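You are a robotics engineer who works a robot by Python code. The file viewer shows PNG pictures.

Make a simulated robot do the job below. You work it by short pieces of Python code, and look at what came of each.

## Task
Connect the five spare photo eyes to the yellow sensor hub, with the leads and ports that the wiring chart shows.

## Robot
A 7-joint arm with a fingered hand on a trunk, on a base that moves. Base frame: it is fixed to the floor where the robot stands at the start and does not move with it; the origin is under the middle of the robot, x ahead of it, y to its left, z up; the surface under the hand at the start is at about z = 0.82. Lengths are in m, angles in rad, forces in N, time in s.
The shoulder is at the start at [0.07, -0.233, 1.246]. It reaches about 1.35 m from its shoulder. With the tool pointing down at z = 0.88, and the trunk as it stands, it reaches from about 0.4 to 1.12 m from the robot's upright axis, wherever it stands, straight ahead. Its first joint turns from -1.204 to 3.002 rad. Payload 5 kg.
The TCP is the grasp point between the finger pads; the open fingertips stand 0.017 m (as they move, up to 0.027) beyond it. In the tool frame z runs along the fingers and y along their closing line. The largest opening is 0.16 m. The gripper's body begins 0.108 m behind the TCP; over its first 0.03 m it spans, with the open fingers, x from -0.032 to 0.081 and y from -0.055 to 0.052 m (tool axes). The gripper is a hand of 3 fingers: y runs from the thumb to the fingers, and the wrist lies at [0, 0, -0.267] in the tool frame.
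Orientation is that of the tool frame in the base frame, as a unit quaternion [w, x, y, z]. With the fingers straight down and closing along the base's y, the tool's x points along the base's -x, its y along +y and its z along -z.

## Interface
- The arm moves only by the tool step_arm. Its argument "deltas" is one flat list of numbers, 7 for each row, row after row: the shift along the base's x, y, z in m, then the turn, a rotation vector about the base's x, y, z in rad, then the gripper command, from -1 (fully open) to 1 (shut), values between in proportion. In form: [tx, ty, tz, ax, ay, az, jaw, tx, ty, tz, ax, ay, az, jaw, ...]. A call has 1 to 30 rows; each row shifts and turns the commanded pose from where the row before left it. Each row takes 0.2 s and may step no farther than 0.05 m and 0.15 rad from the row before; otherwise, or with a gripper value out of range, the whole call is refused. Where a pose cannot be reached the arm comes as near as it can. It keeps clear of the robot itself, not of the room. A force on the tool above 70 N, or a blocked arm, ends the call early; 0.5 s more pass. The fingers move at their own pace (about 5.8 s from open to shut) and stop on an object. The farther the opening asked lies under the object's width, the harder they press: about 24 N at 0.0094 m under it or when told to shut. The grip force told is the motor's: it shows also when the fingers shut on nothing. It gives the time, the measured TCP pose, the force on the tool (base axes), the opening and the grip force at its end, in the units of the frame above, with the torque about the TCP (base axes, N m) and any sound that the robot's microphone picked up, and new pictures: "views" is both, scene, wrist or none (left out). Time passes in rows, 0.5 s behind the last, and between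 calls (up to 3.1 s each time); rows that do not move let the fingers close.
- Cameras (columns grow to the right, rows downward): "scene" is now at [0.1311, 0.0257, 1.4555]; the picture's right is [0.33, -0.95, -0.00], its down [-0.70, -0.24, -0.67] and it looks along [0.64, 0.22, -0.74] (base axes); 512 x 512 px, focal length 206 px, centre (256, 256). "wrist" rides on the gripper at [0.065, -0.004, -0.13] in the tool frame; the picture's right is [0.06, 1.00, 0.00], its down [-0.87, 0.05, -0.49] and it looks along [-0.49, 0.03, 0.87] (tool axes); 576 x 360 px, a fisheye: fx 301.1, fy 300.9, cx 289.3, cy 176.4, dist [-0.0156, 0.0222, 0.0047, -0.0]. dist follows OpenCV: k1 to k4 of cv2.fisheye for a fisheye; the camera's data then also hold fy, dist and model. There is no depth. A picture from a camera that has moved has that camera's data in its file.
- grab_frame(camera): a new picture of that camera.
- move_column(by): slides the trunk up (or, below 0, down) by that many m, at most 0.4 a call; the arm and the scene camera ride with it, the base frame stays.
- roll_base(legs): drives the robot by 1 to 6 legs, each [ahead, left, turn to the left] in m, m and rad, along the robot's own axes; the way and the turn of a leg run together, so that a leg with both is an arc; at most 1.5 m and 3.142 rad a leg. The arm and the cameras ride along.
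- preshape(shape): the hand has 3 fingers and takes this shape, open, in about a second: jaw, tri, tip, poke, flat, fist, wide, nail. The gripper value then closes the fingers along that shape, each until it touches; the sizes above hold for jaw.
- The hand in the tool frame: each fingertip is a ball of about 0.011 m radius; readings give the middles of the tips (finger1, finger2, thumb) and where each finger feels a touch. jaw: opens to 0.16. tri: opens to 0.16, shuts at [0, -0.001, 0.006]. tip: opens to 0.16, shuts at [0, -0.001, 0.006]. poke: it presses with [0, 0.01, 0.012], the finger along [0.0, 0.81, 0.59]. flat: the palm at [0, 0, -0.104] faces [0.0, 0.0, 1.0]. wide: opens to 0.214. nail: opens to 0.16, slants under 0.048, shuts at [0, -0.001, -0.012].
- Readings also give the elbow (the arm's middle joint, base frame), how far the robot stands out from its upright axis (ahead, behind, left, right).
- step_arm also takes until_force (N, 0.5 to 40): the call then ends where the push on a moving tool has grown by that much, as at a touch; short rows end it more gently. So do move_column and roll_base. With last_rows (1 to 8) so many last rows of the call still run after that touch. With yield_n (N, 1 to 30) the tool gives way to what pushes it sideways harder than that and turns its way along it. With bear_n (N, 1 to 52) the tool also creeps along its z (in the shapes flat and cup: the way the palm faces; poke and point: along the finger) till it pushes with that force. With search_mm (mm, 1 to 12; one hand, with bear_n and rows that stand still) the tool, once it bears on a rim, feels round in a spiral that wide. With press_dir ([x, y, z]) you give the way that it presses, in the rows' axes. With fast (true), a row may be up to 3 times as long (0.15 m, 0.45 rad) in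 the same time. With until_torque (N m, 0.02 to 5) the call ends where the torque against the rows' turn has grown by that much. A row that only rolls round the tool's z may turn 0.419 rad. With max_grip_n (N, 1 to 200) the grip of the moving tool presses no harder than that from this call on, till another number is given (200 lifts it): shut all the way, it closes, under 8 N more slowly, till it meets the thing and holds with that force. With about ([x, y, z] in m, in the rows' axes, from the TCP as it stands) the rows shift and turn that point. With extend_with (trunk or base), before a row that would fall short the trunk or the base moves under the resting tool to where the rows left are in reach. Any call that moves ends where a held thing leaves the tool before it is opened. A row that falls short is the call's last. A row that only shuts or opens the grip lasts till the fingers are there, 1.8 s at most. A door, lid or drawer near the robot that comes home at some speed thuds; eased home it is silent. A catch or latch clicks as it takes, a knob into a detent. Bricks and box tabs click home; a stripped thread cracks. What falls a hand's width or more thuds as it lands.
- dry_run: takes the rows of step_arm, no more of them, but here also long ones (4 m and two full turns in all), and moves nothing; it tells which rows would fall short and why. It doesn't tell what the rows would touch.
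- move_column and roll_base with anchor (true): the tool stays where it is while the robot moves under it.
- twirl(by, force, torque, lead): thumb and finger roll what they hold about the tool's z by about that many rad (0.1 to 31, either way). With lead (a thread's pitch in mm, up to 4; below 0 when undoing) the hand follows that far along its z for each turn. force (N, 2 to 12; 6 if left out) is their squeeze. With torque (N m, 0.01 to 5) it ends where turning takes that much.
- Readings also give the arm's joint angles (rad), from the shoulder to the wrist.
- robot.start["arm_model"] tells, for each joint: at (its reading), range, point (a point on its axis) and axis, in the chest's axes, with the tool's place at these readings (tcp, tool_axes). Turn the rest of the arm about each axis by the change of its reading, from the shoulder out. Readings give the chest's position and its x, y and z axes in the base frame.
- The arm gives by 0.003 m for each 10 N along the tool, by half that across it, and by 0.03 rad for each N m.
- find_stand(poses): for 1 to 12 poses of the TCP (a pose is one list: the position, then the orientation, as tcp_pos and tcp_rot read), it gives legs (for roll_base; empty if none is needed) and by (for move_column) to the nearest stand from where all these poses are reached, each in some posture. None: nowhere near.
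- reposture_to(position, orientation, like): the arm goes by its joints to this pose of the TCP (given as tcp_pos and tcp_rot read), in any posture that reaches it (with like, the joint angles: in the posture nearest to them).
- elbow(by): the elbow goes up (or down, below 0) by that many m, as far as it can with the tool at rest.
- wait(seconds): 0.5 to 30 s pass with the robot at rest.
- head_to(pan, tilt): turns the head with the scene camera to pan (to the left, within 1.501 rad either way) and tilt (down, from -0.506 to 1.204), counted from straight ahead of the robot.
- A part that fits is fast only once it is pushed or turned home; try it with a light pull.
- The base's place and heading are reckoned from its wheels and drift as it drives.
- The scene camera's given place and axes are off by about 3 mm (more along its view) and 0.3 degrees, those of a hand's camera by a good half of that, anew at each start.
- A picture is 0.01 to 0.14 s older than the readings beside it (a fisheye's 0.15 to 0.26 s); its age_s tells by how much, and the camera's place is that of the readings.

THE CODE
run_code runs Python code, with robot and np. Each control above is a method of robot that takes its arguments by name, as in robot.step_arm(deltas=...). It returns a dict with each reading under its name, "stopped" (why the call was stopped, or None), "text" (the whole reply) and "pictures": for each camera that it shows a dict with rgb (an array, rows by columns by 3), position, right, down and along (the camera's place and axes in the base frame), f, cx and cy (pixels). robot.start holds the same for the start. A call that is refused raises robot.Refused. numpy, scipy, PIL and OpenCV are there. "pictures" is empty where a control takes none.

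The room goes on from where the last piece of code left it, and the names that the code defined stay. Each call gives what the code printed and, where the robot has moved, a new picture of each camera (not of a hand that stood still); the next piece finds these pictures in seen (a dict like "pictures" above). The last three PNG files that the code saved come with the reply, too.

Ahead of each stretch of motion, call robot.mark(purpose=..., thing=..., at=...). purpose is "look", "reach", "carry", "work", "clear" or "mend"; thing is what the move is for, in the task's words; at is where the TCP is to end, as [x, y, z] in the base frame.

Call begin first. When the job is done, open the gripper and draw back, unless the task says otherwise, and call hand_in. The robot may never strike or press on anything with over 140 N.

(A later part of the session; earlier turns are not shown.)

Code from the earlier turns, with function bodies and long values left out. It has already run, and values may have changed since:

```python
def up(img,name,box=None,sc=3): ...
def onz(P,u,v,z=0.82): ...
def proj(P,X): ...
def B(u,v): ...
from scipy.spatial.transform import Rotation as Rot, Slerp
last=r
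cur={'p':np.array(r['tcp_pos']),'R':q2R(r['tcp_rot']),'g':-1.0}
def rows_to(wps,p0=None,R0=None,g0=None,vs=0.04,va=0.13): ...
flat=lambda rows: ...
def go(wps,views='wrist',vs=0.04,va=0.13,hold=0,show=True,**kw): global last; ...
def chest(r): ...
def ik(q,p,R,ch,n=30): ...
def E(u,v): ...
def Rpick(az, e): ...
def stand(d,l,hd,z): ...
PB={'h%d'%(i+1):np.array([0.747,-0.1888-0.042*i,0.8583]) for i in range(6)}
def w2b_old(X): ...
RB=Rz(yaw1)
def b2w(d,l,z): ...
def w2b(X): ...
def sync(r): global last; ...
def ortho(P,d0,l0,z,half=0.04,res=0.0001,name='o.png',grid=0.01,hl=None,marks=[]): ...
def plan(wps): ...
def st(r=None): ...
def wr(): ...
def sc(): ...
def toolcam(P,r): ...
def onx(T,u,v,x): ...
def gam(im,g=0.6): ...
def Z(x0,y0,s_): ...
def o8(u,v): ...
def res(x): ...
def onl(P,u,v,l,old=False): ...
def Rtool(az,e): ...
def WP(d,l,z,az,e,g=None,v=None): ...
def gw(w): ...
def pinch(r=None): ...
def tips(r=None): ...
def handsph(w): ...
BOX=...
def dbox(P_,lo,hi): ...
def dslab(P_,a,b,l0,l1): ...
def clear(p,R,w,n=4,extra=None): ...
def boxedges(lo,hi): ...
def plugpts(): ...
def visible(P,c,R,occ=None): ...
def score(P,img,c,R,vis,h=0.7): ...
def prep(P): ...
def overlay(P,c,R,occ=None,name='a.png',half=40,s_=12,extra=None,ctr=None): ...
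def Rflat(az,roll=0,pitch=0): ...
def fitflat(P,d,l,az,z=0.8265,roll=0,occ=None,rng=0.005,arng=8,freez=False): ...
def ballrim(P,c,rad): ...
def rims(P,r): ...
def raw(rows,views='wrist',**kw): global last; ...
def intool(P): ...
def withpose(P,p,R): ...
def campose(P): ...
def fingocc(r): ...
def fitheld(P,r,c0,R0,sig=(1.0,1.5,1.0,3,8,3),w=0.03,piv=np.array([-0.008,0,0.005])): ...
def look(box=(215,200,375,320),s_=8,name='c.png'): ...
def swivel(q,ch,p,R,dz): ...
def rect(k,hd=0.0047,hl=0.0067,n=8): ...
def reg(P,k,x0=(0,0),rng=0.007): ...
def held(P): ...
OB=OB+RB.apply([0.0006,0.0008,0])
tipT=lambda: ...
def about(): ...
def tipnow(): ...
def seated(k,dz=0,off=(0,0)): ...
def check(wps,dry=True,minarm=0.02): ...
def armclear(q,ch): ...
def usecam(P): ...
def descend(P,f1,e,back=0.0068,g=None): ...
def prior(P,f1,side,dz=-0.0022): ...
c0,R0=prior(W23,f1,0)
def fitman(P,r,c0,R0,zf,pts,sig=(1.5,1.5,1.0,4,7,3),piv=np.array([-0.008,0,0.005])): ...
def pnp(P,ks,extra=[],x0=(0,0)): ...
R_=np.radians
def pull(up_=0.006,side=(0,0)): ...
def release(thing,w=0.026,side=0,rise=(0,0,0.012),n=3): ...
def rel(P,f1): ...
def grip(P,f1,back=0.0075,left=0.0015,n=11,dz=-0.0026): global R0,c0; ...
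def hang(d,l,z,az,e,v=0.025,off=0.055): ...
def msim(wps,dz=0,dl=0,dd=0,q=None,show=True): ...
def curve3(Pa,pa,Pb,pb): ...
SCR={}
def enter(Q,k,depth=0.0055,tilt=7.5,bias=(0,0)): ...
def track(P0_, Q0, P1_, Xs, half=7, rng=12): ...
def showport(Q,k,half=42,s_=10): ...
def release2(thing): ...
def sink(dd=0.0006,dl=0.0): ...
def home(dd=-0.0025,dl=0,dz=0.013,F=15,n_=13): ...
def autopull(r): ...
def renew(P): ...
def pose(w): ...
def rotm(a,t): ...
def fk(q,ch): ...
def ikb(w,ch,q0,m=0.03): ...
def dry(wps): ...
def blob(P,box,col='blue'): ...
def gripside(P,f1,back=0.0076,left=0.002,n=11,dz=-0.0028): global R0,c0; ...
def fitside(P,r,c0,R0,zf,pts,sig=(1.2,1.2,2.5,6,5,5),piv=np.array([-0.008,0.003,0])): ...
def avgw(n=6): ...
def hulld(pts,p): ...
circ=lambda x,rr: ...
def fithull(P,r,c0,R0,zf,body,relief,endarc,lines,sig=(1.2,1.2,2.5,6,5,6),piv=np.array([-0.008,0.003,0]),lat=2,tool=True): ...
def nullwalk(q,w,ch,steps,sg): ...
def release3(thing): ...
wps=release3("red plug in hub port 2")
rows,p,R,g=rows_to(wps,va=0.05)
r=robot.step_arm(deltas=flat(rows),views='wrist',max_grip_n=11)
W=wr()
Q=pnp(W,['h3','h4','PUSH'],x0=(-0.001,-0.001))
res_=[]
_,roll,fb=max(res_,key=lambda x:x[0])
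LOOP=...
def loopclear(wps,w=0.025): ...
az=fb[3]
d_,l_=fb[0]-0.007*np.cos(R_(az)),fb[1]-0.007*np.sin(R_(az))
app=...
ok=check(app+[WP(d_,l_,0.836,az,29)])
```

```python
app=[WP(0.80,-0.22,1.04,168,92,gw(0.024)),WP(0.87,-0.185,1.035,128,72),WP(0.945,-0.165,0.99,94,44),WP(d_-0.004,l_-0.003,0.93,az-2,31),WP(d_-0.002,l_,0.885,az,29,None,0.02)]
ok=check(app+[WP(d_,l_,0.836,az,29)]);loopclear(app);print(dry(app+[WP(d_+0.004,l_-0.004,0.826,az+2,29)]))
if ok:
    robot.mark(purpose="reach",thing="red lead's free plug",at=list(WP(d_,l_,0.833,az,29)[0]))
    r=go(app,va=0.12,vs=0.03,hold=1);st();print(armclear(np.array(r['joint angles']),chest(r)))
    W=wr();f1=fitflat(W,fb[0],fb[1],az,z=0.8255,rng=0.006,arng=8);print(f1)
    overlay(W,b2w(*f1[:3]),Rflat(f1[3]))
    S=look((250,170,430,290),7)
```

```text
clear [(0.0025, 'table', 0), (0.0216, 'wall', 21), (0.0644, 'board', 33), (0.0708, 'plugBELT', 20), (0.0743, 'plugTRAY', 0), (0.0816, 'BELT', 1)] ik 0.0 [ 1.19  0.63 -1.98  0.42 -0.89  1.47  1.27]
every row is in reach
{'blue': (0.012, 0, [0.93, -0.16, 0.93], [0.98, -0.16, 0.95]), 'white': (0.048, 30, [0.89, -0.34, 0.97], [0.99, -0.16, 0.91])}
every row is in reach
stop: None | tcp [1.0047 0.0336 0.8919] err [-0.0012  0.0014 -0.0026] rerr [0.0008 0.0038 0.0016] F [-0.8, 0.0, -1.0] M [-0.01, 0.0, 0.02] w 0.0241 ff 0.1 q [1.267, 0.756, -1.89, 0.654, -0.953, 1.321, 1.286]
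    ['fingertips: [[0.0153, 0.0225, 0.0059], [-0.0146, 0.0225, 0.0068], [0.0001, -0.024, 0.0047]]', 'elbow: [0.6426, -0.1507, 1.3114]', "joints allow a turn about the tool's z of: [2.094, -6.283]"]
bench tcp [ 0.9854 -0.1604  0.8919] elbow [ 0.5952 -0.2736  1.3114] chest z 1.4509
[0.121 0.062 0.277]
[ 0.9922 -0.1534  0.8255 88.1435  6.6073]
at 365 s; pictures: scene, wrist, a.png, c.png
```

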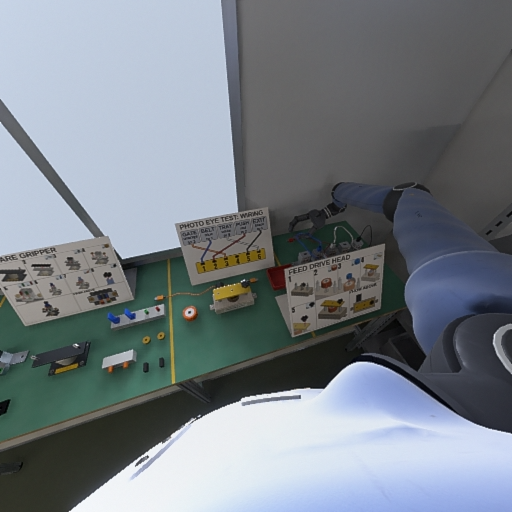

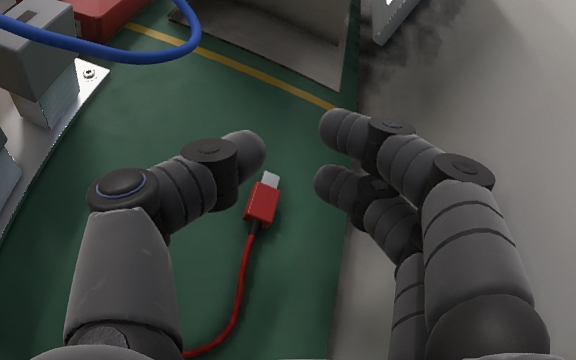

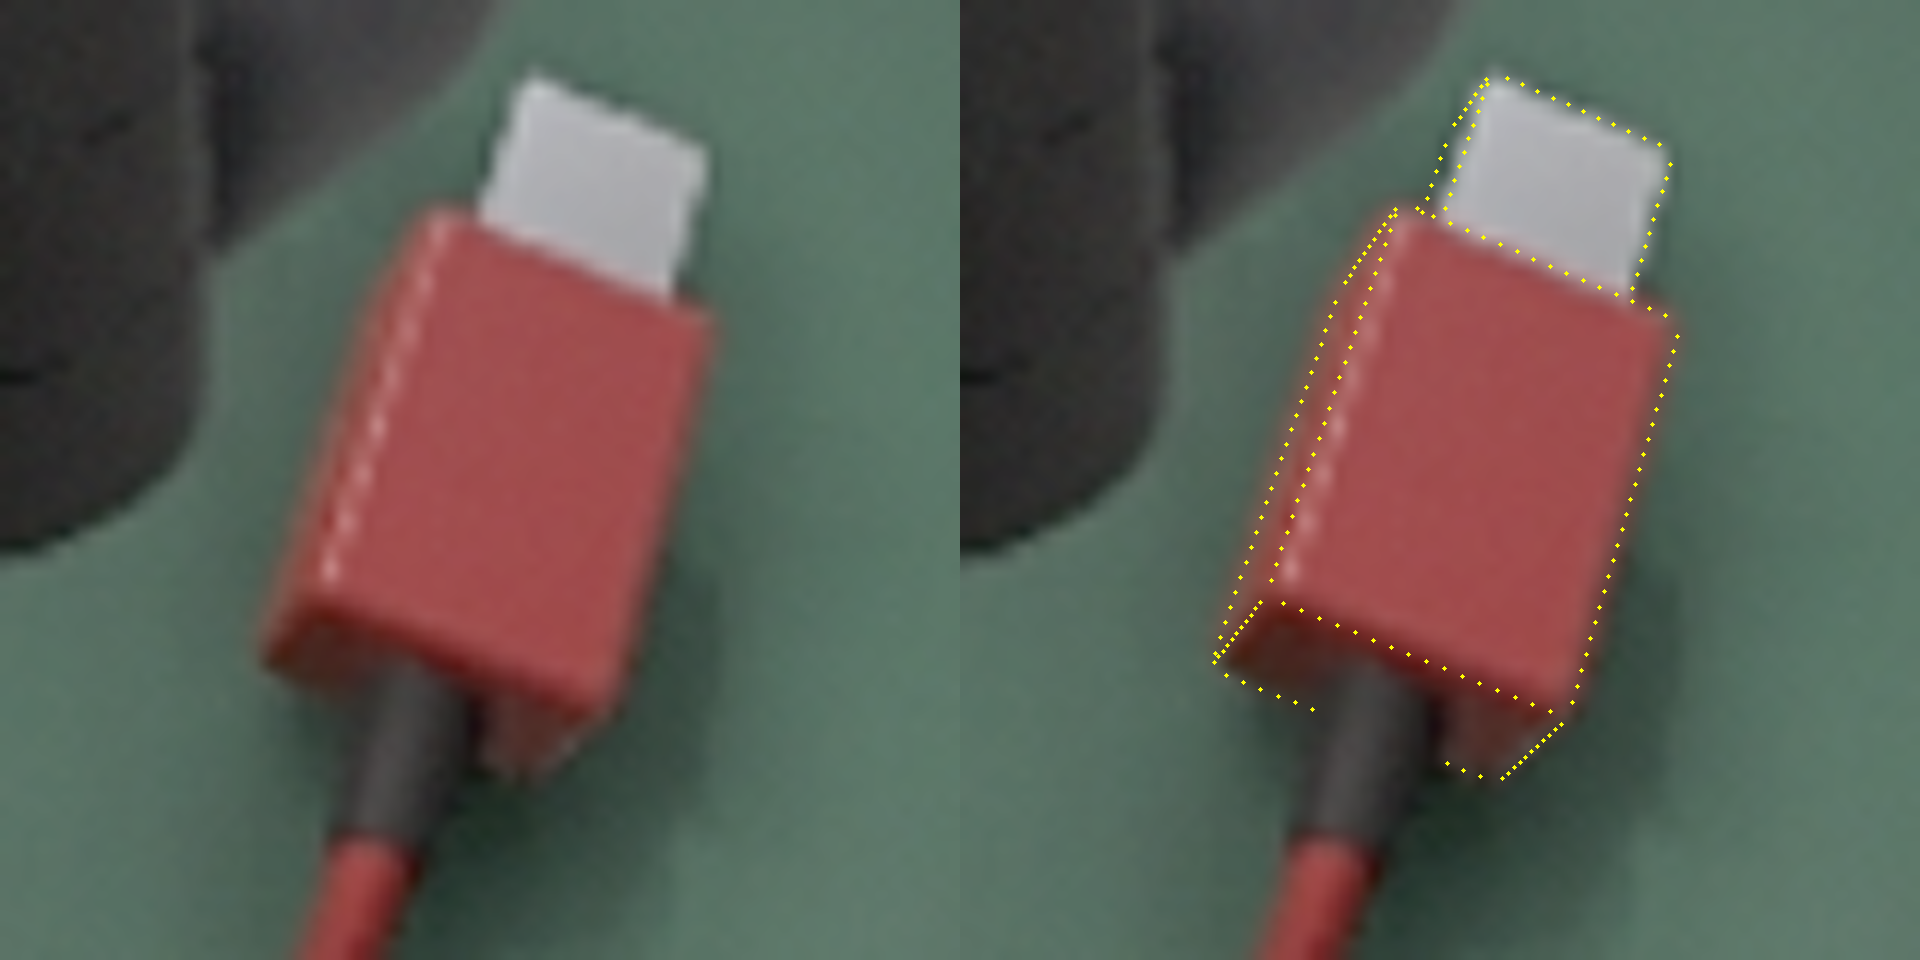

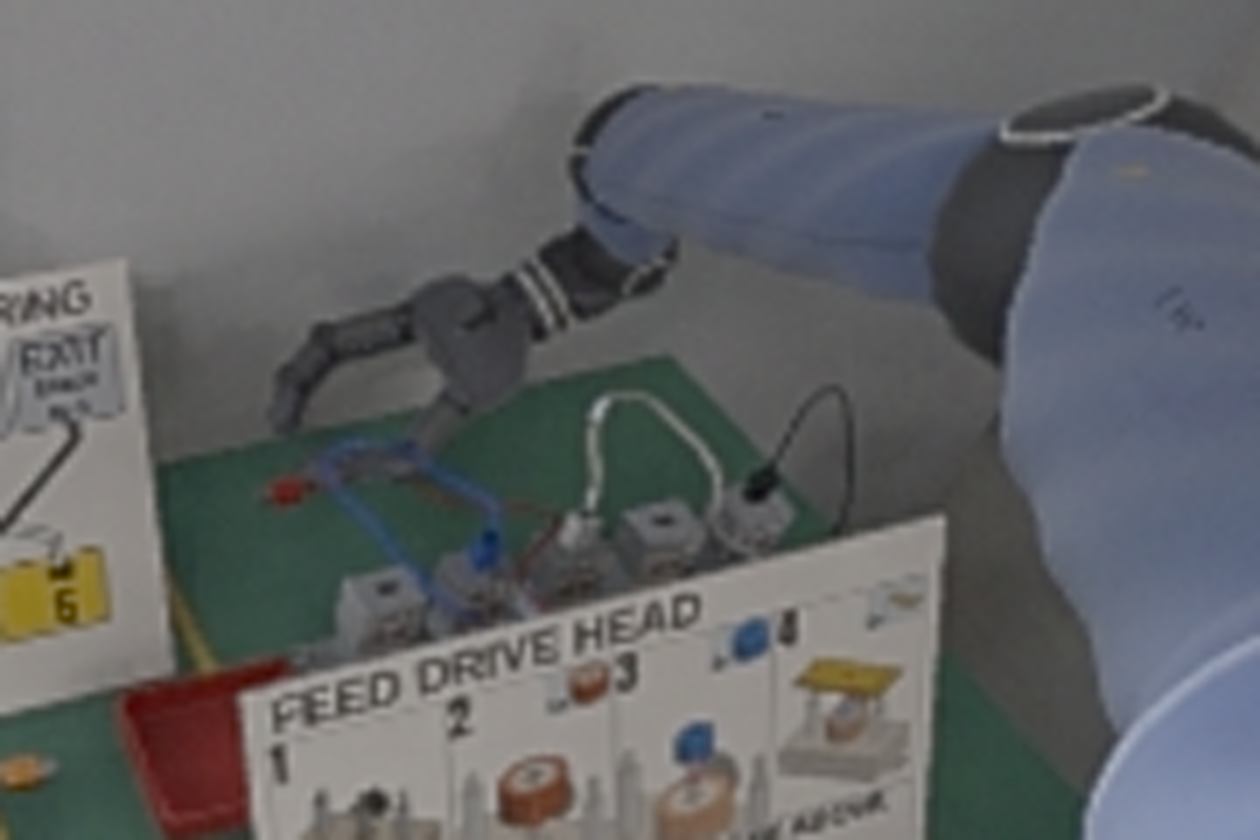

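```python
f1[0]-=0.001
r=descend(W,f1,29,back=0.0074)
W=wr();f1=fitflat(W,f1[0],f1[1],f1[3],z=0.8255,rng=0.003,arng=4);o=rel(W,f1)
overlay(W,b2w(*f1[:3]),Rflat(f1[3]),half=45,s_=10)
```

```text
clear [(0.0035, 'table', 0), (0.0208, 'wall', 21), (0.0831, 'BELT', 1), (0.0895, 'board', 41), (0.0921, 'TRAY', 30), (0.0938, 'plugBELT', 1)] ik 0.0 [ 1.2   0.66 -1.96  0.48 -0.84  1.43  1.33]
every row is in reach
stop: stopped in row 12: the force on the tool changed by as much as was asked; the commanded pose now lies on the row's line, as far along as the tool got | tcp [1.0087 0.0333 0.8453] err [-0.      0.0003  0.0078] rerr [ 0.0013 -0.0024  0.0014] F [0.7, -0.1, 0.8] M [-0.01, 0.01, 0.01] w 0.0241 ff 0.1 q [1.203, 0.682, -1.937, 0.517, -0.857, 1.401, 1.311]
    ['fingertips: [[0.0153, 0.0225, 0.0059], [-0.0146, 0.0225, 0.0068], [0.0001, -0.024, 0.0047]]', 'elbow: [0.649, -0.1171, 1.2728]', "joints allow a turn about the tool's z of: [1.745, -5.934]", "stopped in row 12: the force on the tool changed by as much as was asked; the commanded pose now lies on the row's line, as far along as the tool got"]
[ 0.991  -0.1604  0.8358] [[ 1.0045 -0.1457  0.8625]
 [ 1.0158 -0.1585  0.838 ]
 [ 0.9672 -0.1611  0.8348]]
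[ 0.9928 -0.1544  0.8255 88.6367  6.4677] pinch along/left/up [-0.0069  0.0018  0.0087]
at 368 s; pictures: scene, wrist, a.png
```

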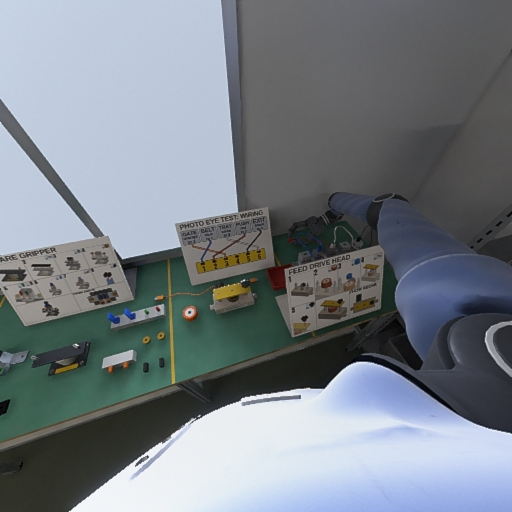

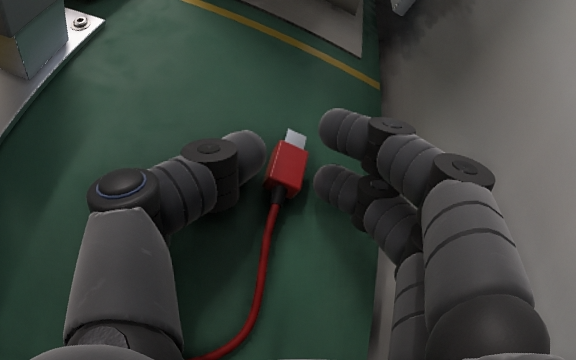

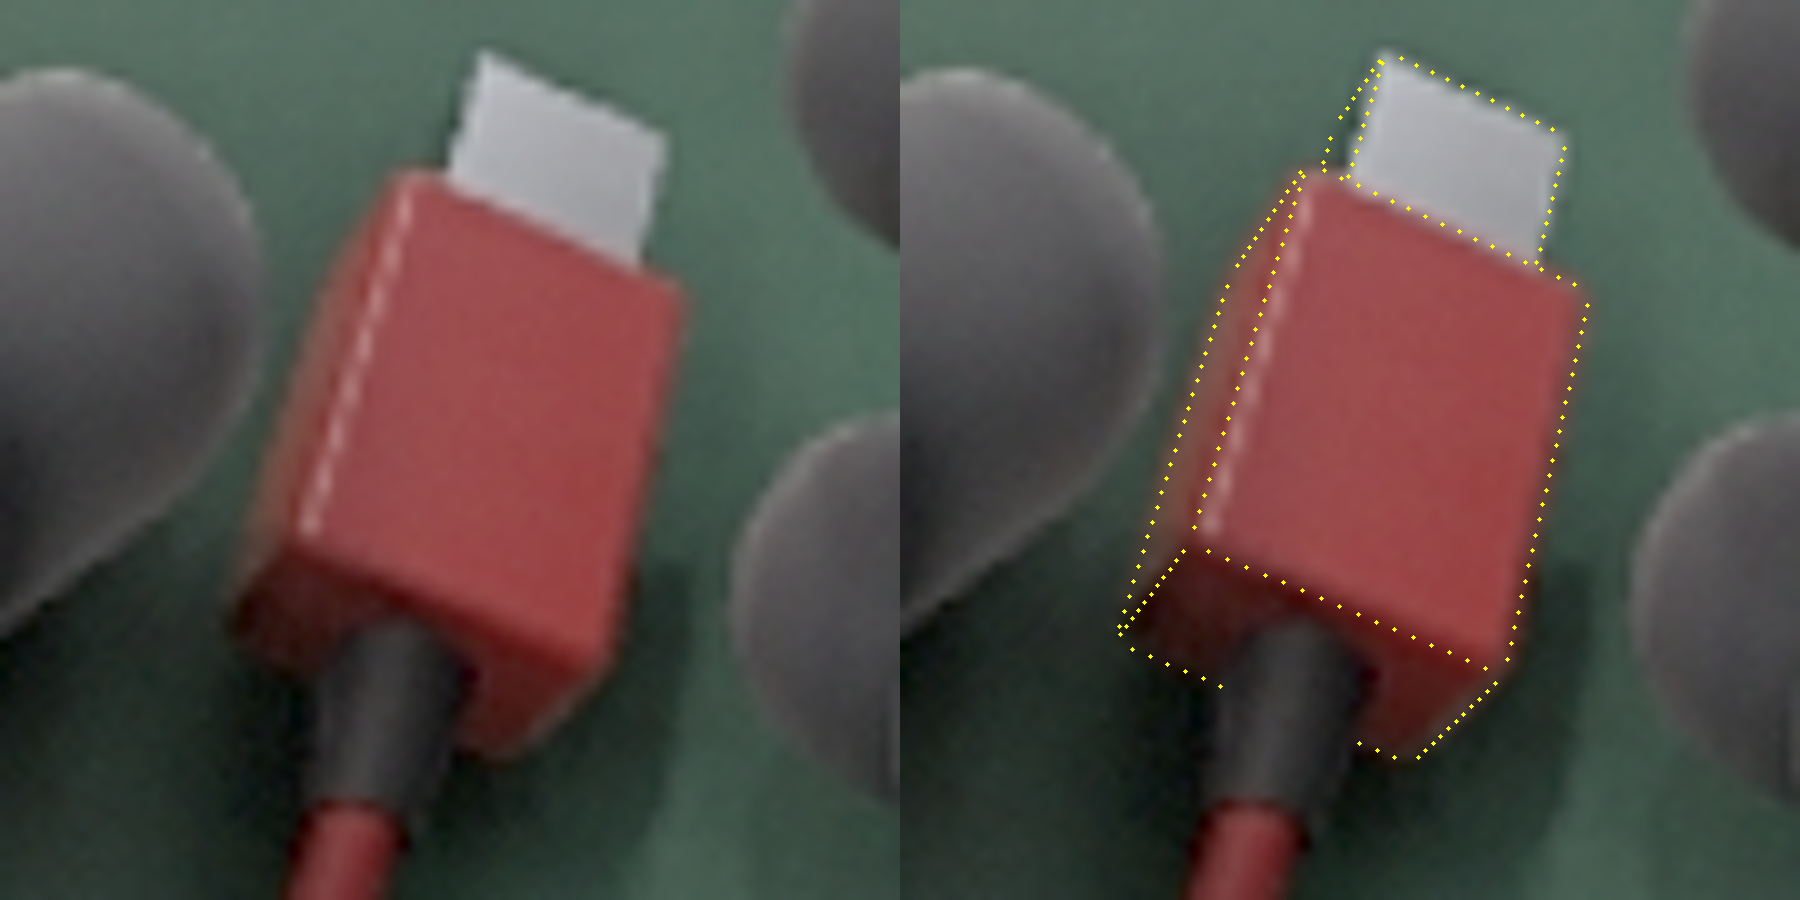

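```python
f2=fitflat(W,f1[0],f1[1],f1[3],z=0.8255,rng=0.001,arng=2,freez=True);print(f2)
r=grip(W,f1,back=0.0074,left=0.001,dz=-0.0032)
if r['touch'][1] is not None and r['touch'][2] is not None:
    robot.mark(purpose="carry",thing="red lead's free plug to the PUSH photo eye",at=list(WP(0.817,-0.3717,0.965,184,110)[0]))
    r=raw([[-0.001,-0.001,0.007,0,0,0,1]]*5)
    W=wr();hc,hR=fitheld(W,last,c0,R0);zf=overlay(intool(W),hc,hR,None,half=42,s_=10)
car=[WP(0.975,-0.185,0.95,88,38,None,0.025),WP(0.94,-0.22,1.03,105,62),WP(0.875,-0.29,1.075,150,92),WP(0.825,-0.36,1.05,180,107,None,0.025),WP(0.816,-0.3717,1.0,184,109,None,0.02),WP(0.816,-0.3717,0.962,184,109,None,0.012)]
msim(car);print(check(car));loopclear(car,0.012)
```

```text
[ 0.9931 -0.1536  0.8245 88.6319  6.4949]
[ 0.9928 -0.1544  0.8255 88.6367  6.4677] pinch along/left/up [-0.0069  0.0018  0.0087]
wrist_force: [-0.6, 0.0, 1.2] | mean force: [-0.02, -0.23, 1.03] | moment: [0.0, 0.01, 0.02] | width: 0.0144 | finger_force: 10.8 | fingertips: [[0.0149, 0.0127, 0.004], [-0.0152, 0.0178, 0.0057], [0.0005, -0.0152, 0.0028]] | touch: [-, [-0.0125, 0.0105, 0.0047], [-0.0044, -0.0076, 0.0045]] | joint angles: [1.199, 0.674, -1.946, 0.499, -0.843, 1.415, 1.319]
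pinch [ 0.9914 -0.1623  0.8316] Fb [-0.5894  0.1124  1.2   ]
[[ 0.9958 -0.151   0.8555]
 [ 1.012  -0.1624  0.8322]
 [ 0.9755 -0.1631  0.8349]]
wrist_force: [-0.4, 0.2, -0.7] | moment: [-0.02, -0.02, 0.01] | width: 0.0133 | finger_force: 10.8 | fingertips: [[0.0154, 0.0094, 0.0031], [-0.0152, 0.0178, 0.0057], [0.0005, -0.0152, 0.0028]] | touch: [-, [-0.0116, 0.0101, 0.0059], [-0.0045, -0.0059, 0.0046]] | joint angles: [1.246, 0.742, -1.904, 0.614, -0.922, 1.347, 1.288]
pinch [ 0.9859 -0.1661  0.8673] Fb [-0.3555  0.2714 -0.7   ]
-5.898 [ 1.  -0.1  0.3  3.5  1.7 -0.2] tip [0.0011 0.0049 0.0376]
-5.851 [ 1.   0.3  0.2 -1.1  0.1 -2.2] tip [0.0013 0.0064 0.0373]
-5.85 [ 1.1  0.2  0.2  1.   1.8 -1.6] tip [0.0007 0.0056 0.0377]
    [ 0.97 -0.18  0.96] 0.0 [ 1.37  0.89 -1.79  0.88 -1.09  1.04  1.3 ] [0.177 0.072 0.218]
    [ 0.94 -0.22  1.04] 0.0 [ 1.7   0.91 -2.04  1.12 -1.29  0.71  1.13] [0.301 0.061 0.208]
    [ 0.87 -0.29  1.08] 0.0 [ 1.99  1.08 -2.21  1.6  -1.28  0.15  0.61] [0.296 0.178 0.148]
    [ 0.82 -0.36  1.05] 0.0 [ 2.07  1.4  -2.27  1.77 -1.08 -0.07 -0.05] [0.197 0.3   0.082]
    [ 0.81 -0.37  1.  ] 0.0 [ 2.01  1.43 -2.3   1.76 -0.95 -0.08 -0.17] [0.143 0.318 0.078]
    [ 0.81 -0.37  0.96] 0.0 [ 1.95  1.41 -2.33  1.74 -0.86 -0.08 -0.18] [0.11  0.318 0.081]
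clear [(0.031, 'wall', 21), (0.0375, 'plugEXIT', 0), (0.0375, 'plugTRAY', 21), (0.0391, 'PUSH', 10), (0.0542, 'EXIT', 0), (0.0565, 'table', 0)] ik 0.0 [ 1.95  1.41 -2.33  1.74 -0.86 -0.08 -0.18]
every row is in reach
True
{'blue': (0.022, 1, [0.91, -0.18, 0.94], [0.98, -0.18, 0.94]), 'white': (0.041, 30, [0.89, -0.34, 0.97], [0.98, -0.18, 0.92])}
at 371 s; pictures: scene, wrist, a.png
```

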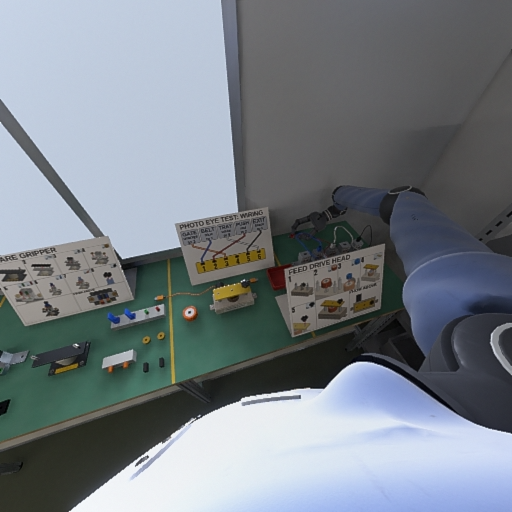

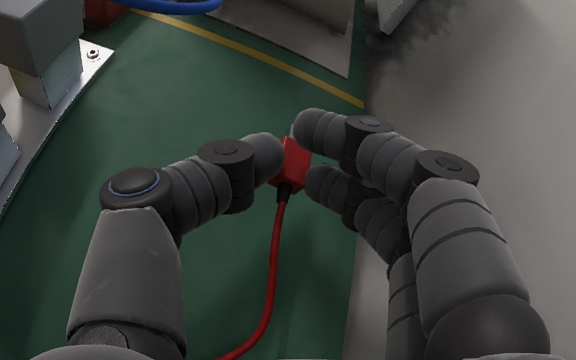

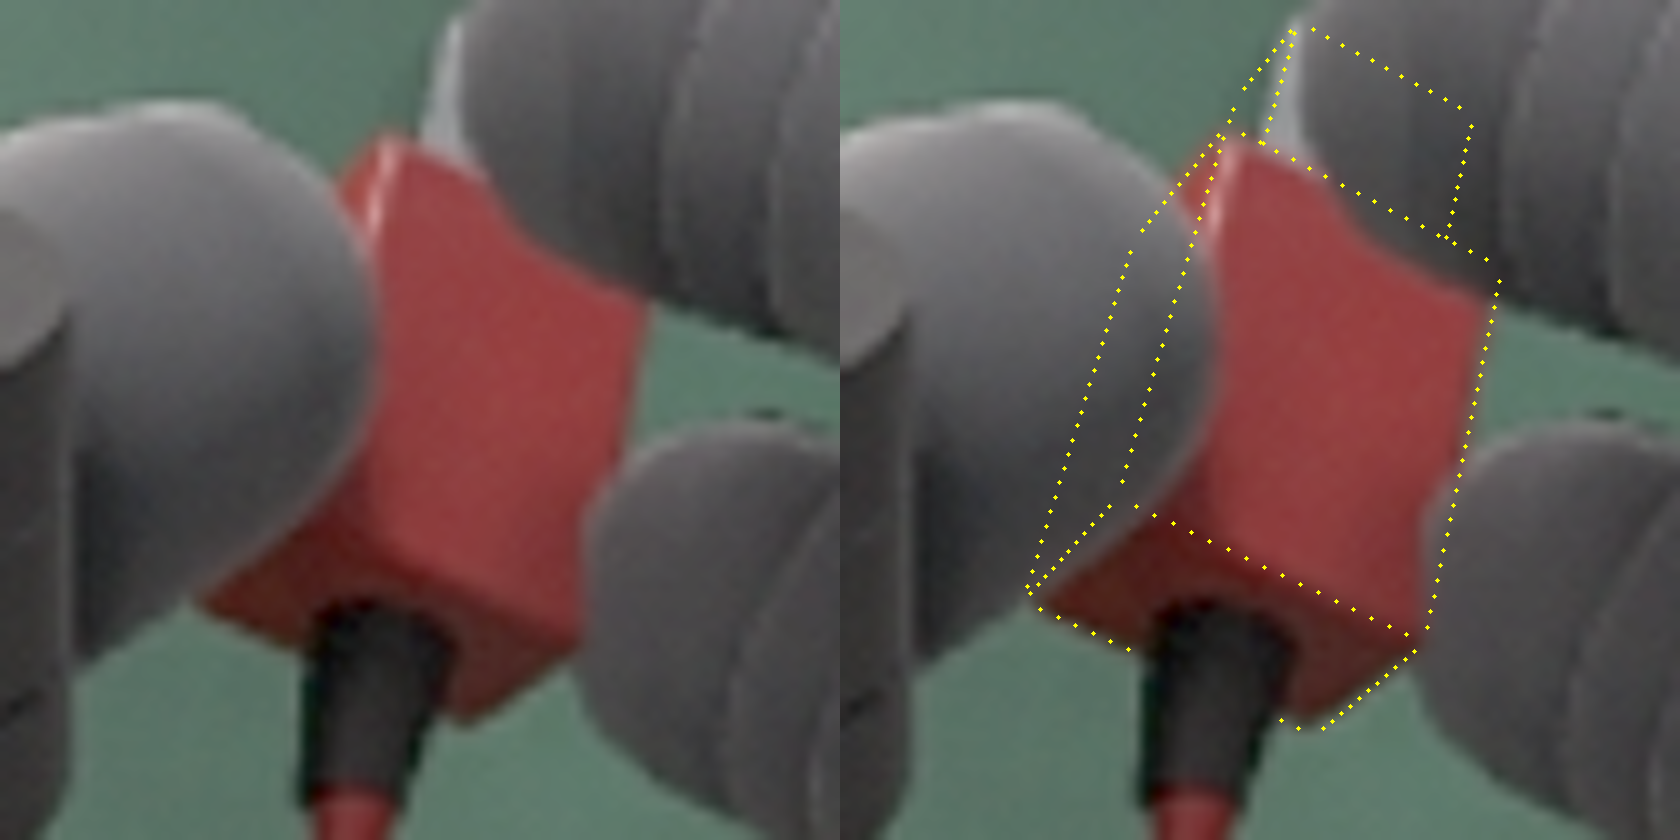

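```python
if check(car):
    r=go(car,va=0.12,vs=0.03,hold=1);st();print(armclear(np.array(r['joint angles']),chest(r)))
    W=avgw(3);hc,hR=fitheld(W,last,hc,hR);zf=overlay(intool(W),hc,hR,None,half=42,s_=10);up(gam(W['rgb']),'w.png',(0,0,576,360),2.5)
S=look((250,170,390,290),8)
```

```text
clear [(0.031, 'wall', 21), (0.0375, 'plugEXIT', 0), (0.0375, 'plugTRAY', 21), (0.0391, 'PUSH', 10), (0.0542, 'EXIT', 0), (0.0565, 'table', 0)] ik 0.0 [ 1.95  1.41 -2.33  1.74 -0.86 -0.08 -0.18]
every row is in reach
stop: None | tcp [ 0.8712 -0.2111  0.9665] err [ 0.0017 -0.0014  0.0018] rerr [0.0021 0.0042 0.0017] F [0.6, 0.9, -0.7] M [-0.02, -0.02, 0.0] w 0.0127 ff 11.2 q [1.799, 1.429, -2.138, 1.735, -0.906, -0.096, -0.199]
    ['fingertips: [[0.0149, 0.0094, 0.0033], [-0.0152, 0.0178, 0.0057], [0.0005, -0.0152, 0.0028]]', 'touch: [-, [-0.0124, 0.0087, 0.006], [-0.0041, -0.0064, 0.0046]]', 'elbow: [0.3873, -0.3978, 1.4557]', "joints allow a turn about the tool's z of: [3.142, -2.793]"]
bench tcp [ 0.8084 -0.3757  0.9665] elbow [ 0.2981 -0.4685  1.4557] chest z 1.4517
[0.112 0.321 0.078]
-5.623 [ 0.2  0.3 -0.1  0.5  2.3 -0.5] tip [0.     0.0043 0.0383]
-5.578 [ 0.2 -0.8  0.   1.6  2.5  2.4] tip [0.0003 0.0037 0.0381]
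-5.554 [ 0.4 -0.3 -0.2  0.4  1.8  1.2] tip [0.0004 0.0041 0.0384]
at 378 s; pictures: scene, wrist, a.png, w.png, c.png
```

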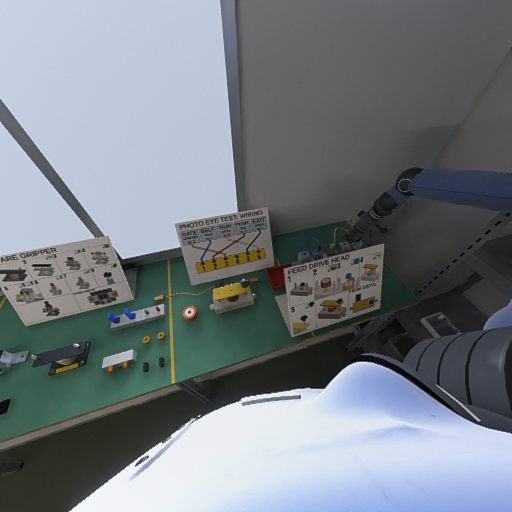

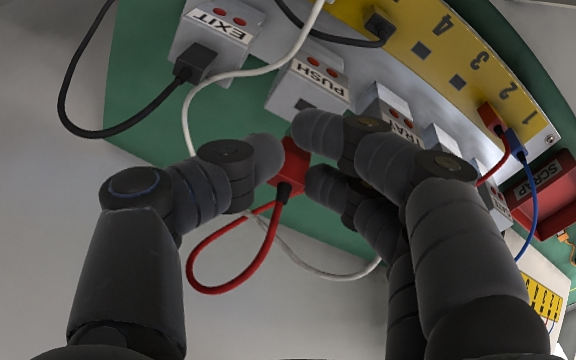

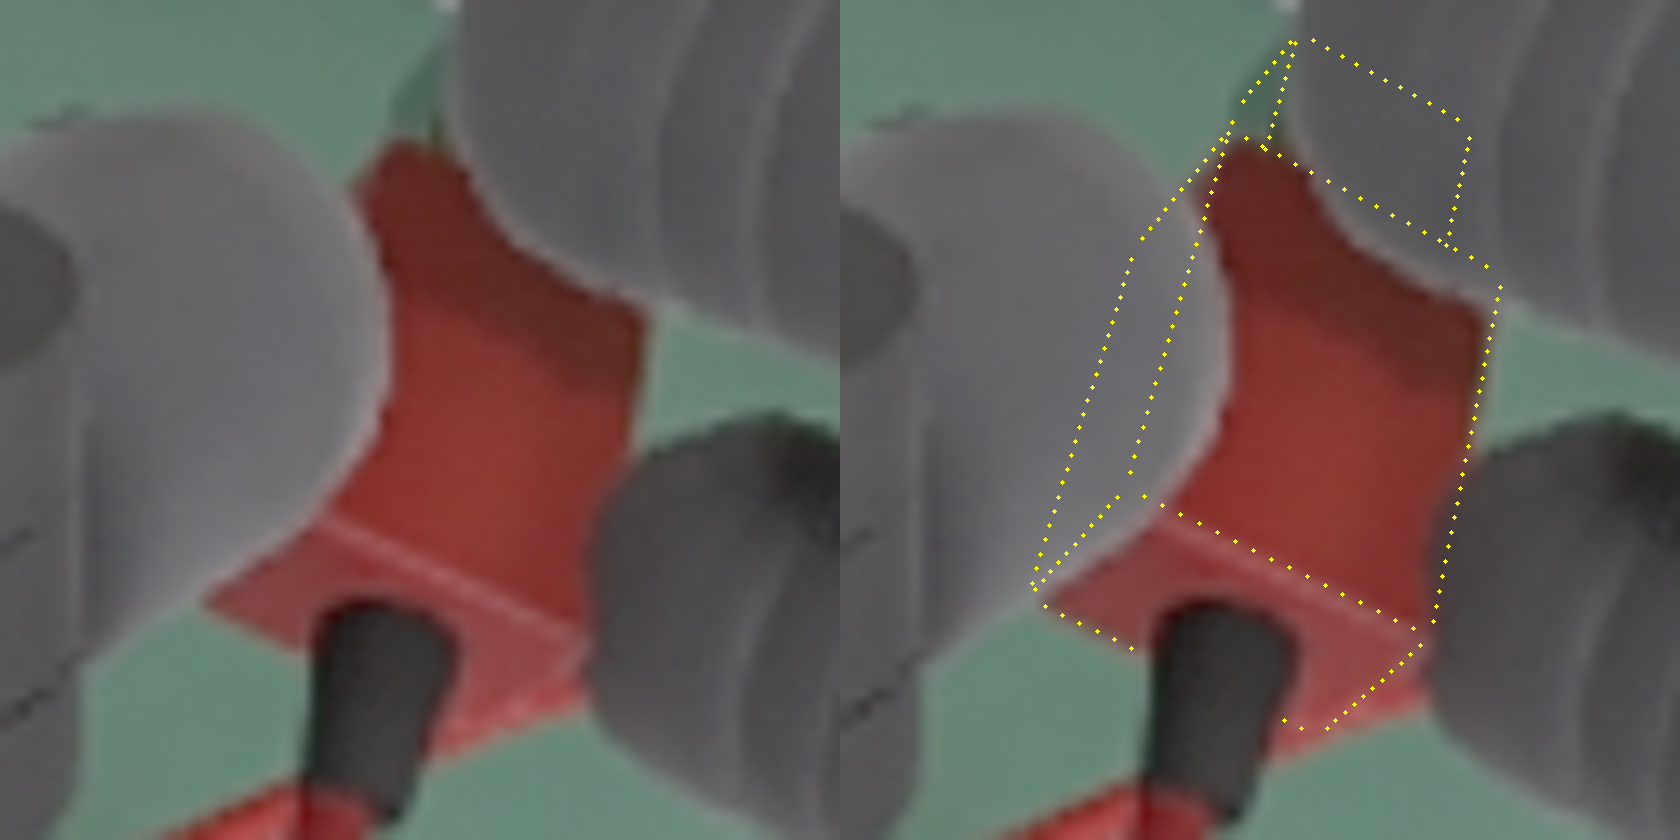

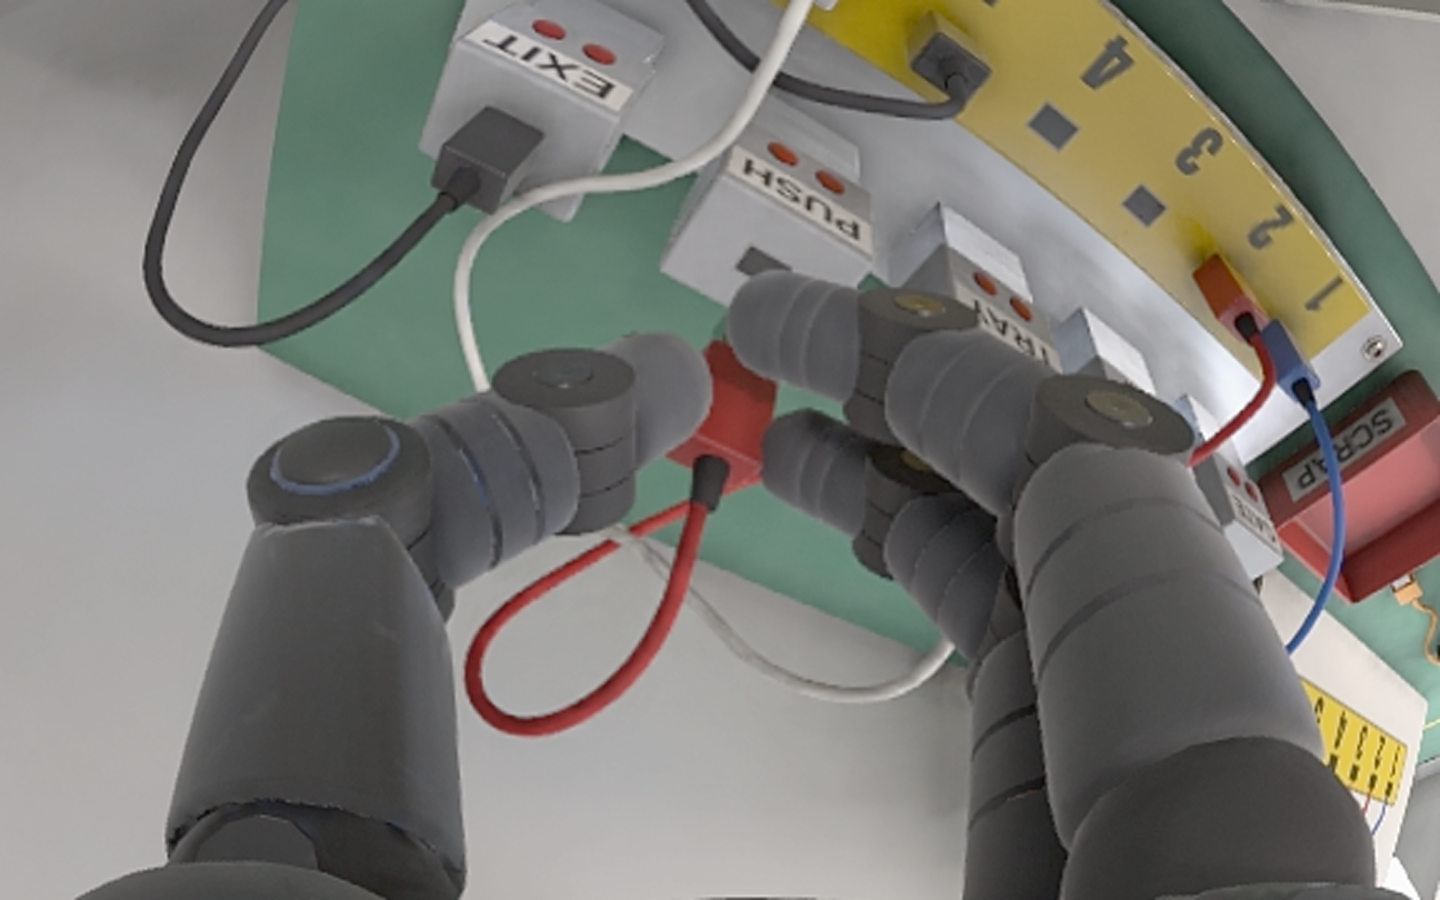

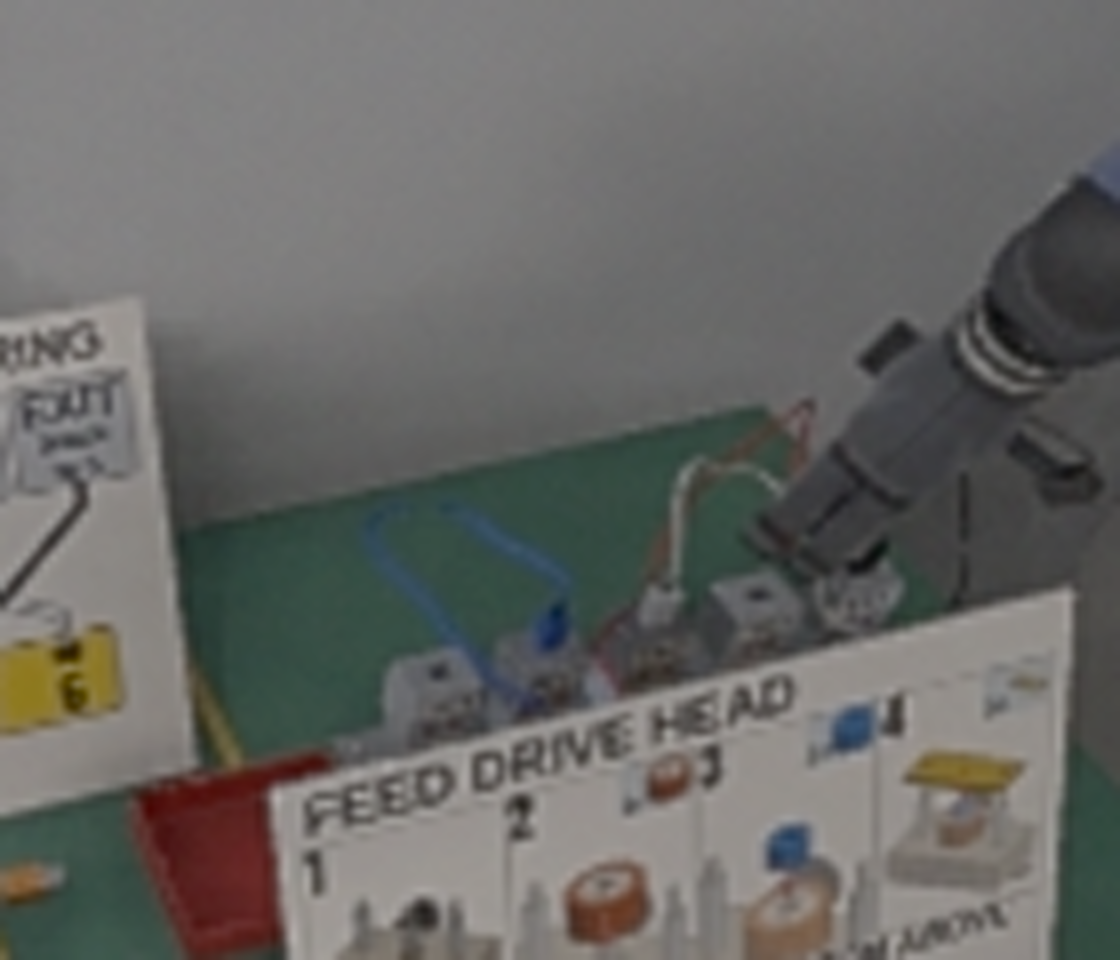

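```python
hcA,hRA=hc,hR
h1c,h1R=fitman(W,r,c0+R0.apply([0.001,0,0]),R0,zf,[('rbl',192,602),('ftl',392,136),('rtr',588,640),('rear',325,512),('rear',560,624),('right',648,320),('right',630,445),('axis',352,810),('rearb',295,655),('tbl',393,98),('ttl',452,30)])
h2c,h2R=fithull(W,r,c0+R0.apply([0.001,0,0]),R0,zf,[(398,140),(365,172),(648,320),(630,445),(215,615),(295,656),(555,682)],[(375,595),(435,613),(458,655),(325,612),(312,660),(300,770),(412,790),(440,715)],[(340,785),(375,803)],[('rear',325,512),('rear',560,624)],sig=(1.5,1.5,1.0,4,6,3),piv=np.array([-0.008,0,0.005]),lat=1)
Q=pnp(W,['h3','h4','PUSH'],extra=[(SCR['FL'],np.array(B(1373,348)))],x0=(-0.0015,0))
for hc,hR in((hcA,hRA),(h1c,h1R),(h2c,h2R)):held(Q)
hc=(h1c+h2c)/2;hR=Rot.concatenate([h1R,h2R]).mean()
X_=np.concatenate([rect(k,n=14)[0] for k in('PUSH',)]);p_,R__=campose(Q)
zf3=overlay(Q,p_+R__.apply(hc),R__*hR,None,half=50,s_=9,extra=RB.apply(X_)+OB,ctr=b2w(*(PB['PUSH']+[0,0,0.03])))
```

```text
[ 0.4 -0.2 -0.2  4.3  3.1  0.9] tip [0.0004 0.004  0.0384] res [ 0.5  0.1 -0.2  0.3 -0.9 -0.8  1.   0.2  0.4  0.1 -0.8 -0.1 -0.7  0.6 -0.5  0.8 -0.  -0.3]
[-1.1 -0.3  0.5  5.9 -0.3  1.6] [0.  1.1 2.2] tip [0.0022 0.0043 0.0361] sd [0.0006 0.0004 0.0007] angsd [1.7 0.9 0.4] res [ 0.5  0.9 -0.9 -1.1  0.3 -0.3  0.8  0.3  0.3  0.4 -0.2 -0.4  0.2 -0.6 -0.4  0.3 -0.2 -1.7  0.8  0.4]
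  h3 [-0.0002  0.0011  6.9082]
  h4 [-0.0001  0.0006  7.1049]
  PUSH [0.0004 0.0005 4.1467]
cam shift [ 0.0004  0.0012 -0.0026] rot [-0.0023 -0.0009 -0.0006] res [ 0.1  0.2  0.1 -0.1 -0.3 -0.2]
tip [ 0.8194 -0.3686  0.926 ] axis [-0.1038 -0.0053 -0.9946] wide [-0.0015 -1.      0.0054]
tip [ 0.8192 -0.3691  0.9258] axis [-0.119  -0.0318 -0.9924] wide [-0.0031 -0.9995  0.0324]
tip [ 0.8168 -0.3696  0.9274] axis [-0.1776 -0.0462 -0.983 ] wide [-0.0271 -0.9983  0.0518]
at 378 s; pictures: a.png
```

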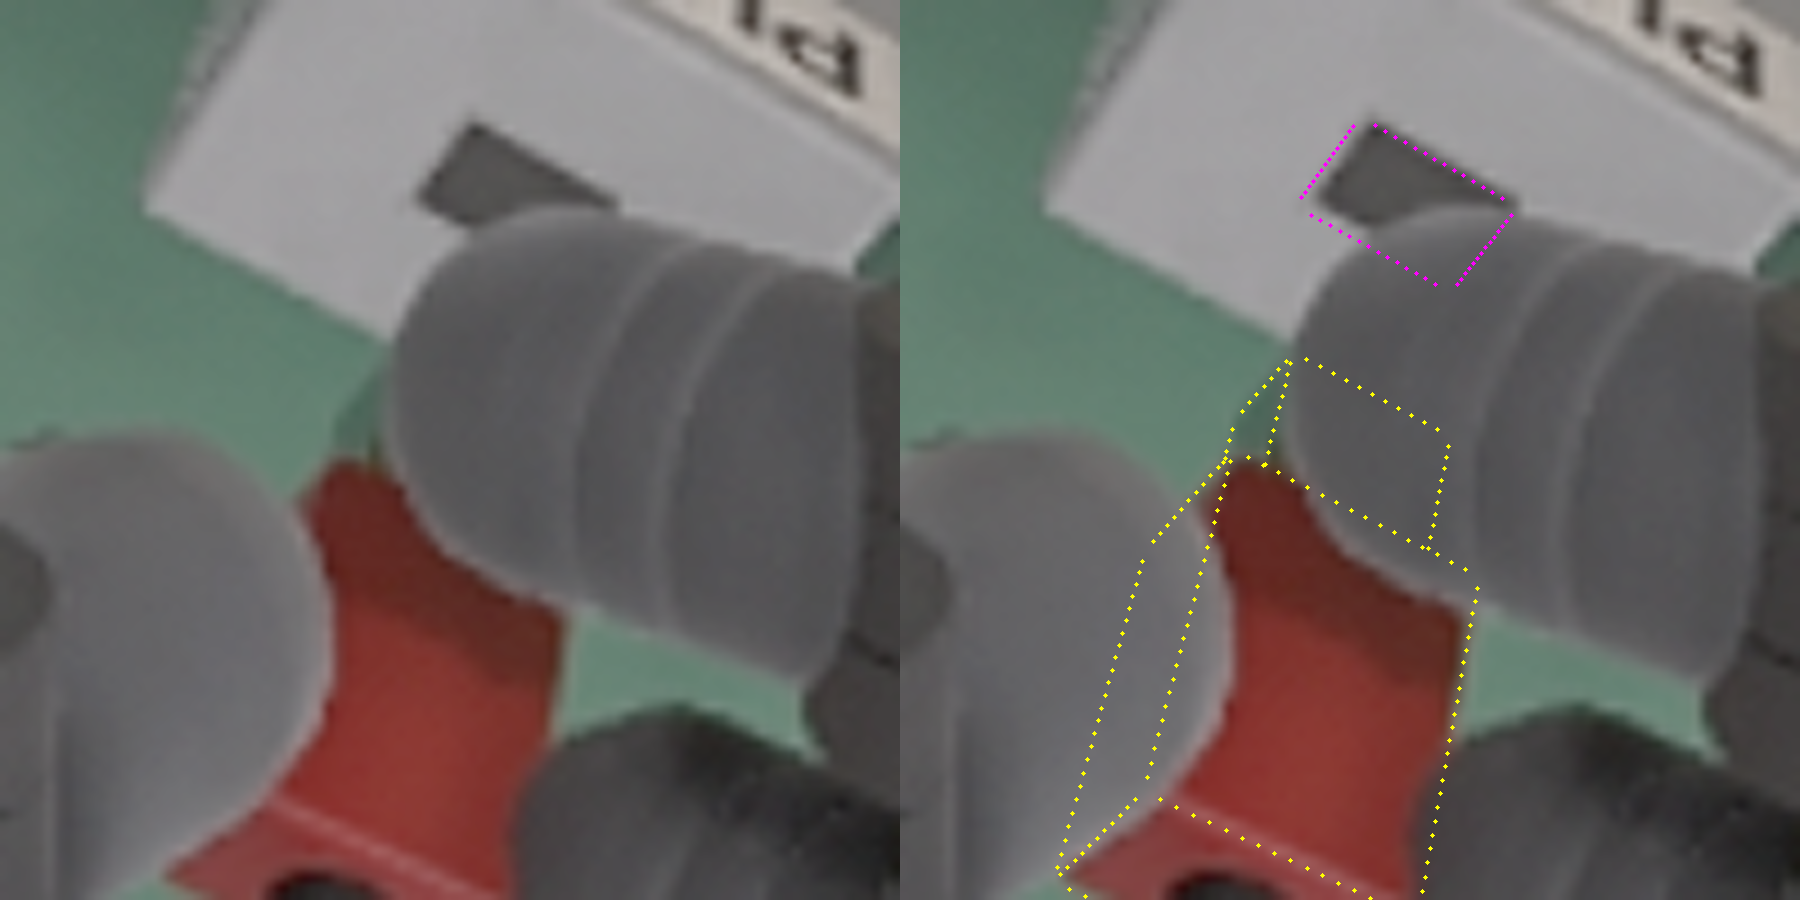

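```python
o=reg(W,'PUSH',(0,0),0.002)
Q=pnp(W,['h3','h4'],extra=[(SCR['FL'],np.array(B(1373,348))),(PB['PUSH'],proj(W,b2w(*(PB['PUSH']+[o[0],o[1],0])))[0])],x0=(0,0))
hc=0.65*h1c+0.35*h2c;hR=Rot.concatenate([h1R,h2R]).mean(weights=[0.65,0.35])
robot.mark(purpose="work",thing="red plug into the PUSH photo eye",at=list(cur['p']+[0,0,-0.04]))
r=enter(Q,'PUSH',bias=(0,-0.0001))
W=avgw(3);Q=pnp(W,['h3','h4'],x0=(-0.001,0));showport(Q,'PUSH')
```

```text
h3 [-0.0002  0.0011  6.9082]
  h4 [-0.0001  0.0006  7.1049]
cam shift [ 0.0003  0.0006 -0.0013] rot [-0.0033 -0.0011 -0.0008] res [ 0.2  0.1  0.3  0.  -0.5 -0.4 -0.2  0. ]
tip [ 0.8183 -0.37    0.9276] axis [-0.1395 -0.0381 -0.9895] wide [-0.0119 -0.9991  0.0401]
shift [-0.0021  0.0012 -0.0213] turn [ 1.5274 -0.5197  0.5435]
wrist_force: [0.8, 0.1, 2.0] | moment: [0.01, -0.03, 0.01] | width: 0.0128 | finger_force: 11.2 | fingertips: [[0.0149, 0.0094, 0.0033], [-0.0152, 0.0178, 0.0057], [0.0005, -0.0152, 0.0028]] | touch: [-, [-0.0117, 0.0089, 0.0057], [-0.0038, -0.0067, 0.0043]] | joint angles: [1.738, 1.424, -2.147, 1.712, -0.819, -0.077, -0.22]
pinch [ 0.816  -0.3713  0.9313] Fb [ 0.8046 -0.0516  2.    ]
tip - port [ 0.0006  0.0001 -0.0036]
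  h3 [-0.0004 -0.0004  6.4006]
  h4 [-0.0003 -0.0004  6.3841]
cam shift [ 0.0003  0.0004 -0.    ] rot [ 0.0001 -0.0001 -0.0003] res [-0.1  0.   0.1 -0. ]
tip [ 0.8172 -0.3685  0.8982] axis [-0.1272 -0.0106 -0.9918] wide [-0.002  -0.9999  0.011 ]
at 382 s; pictures: scene, wrist, a.png
```

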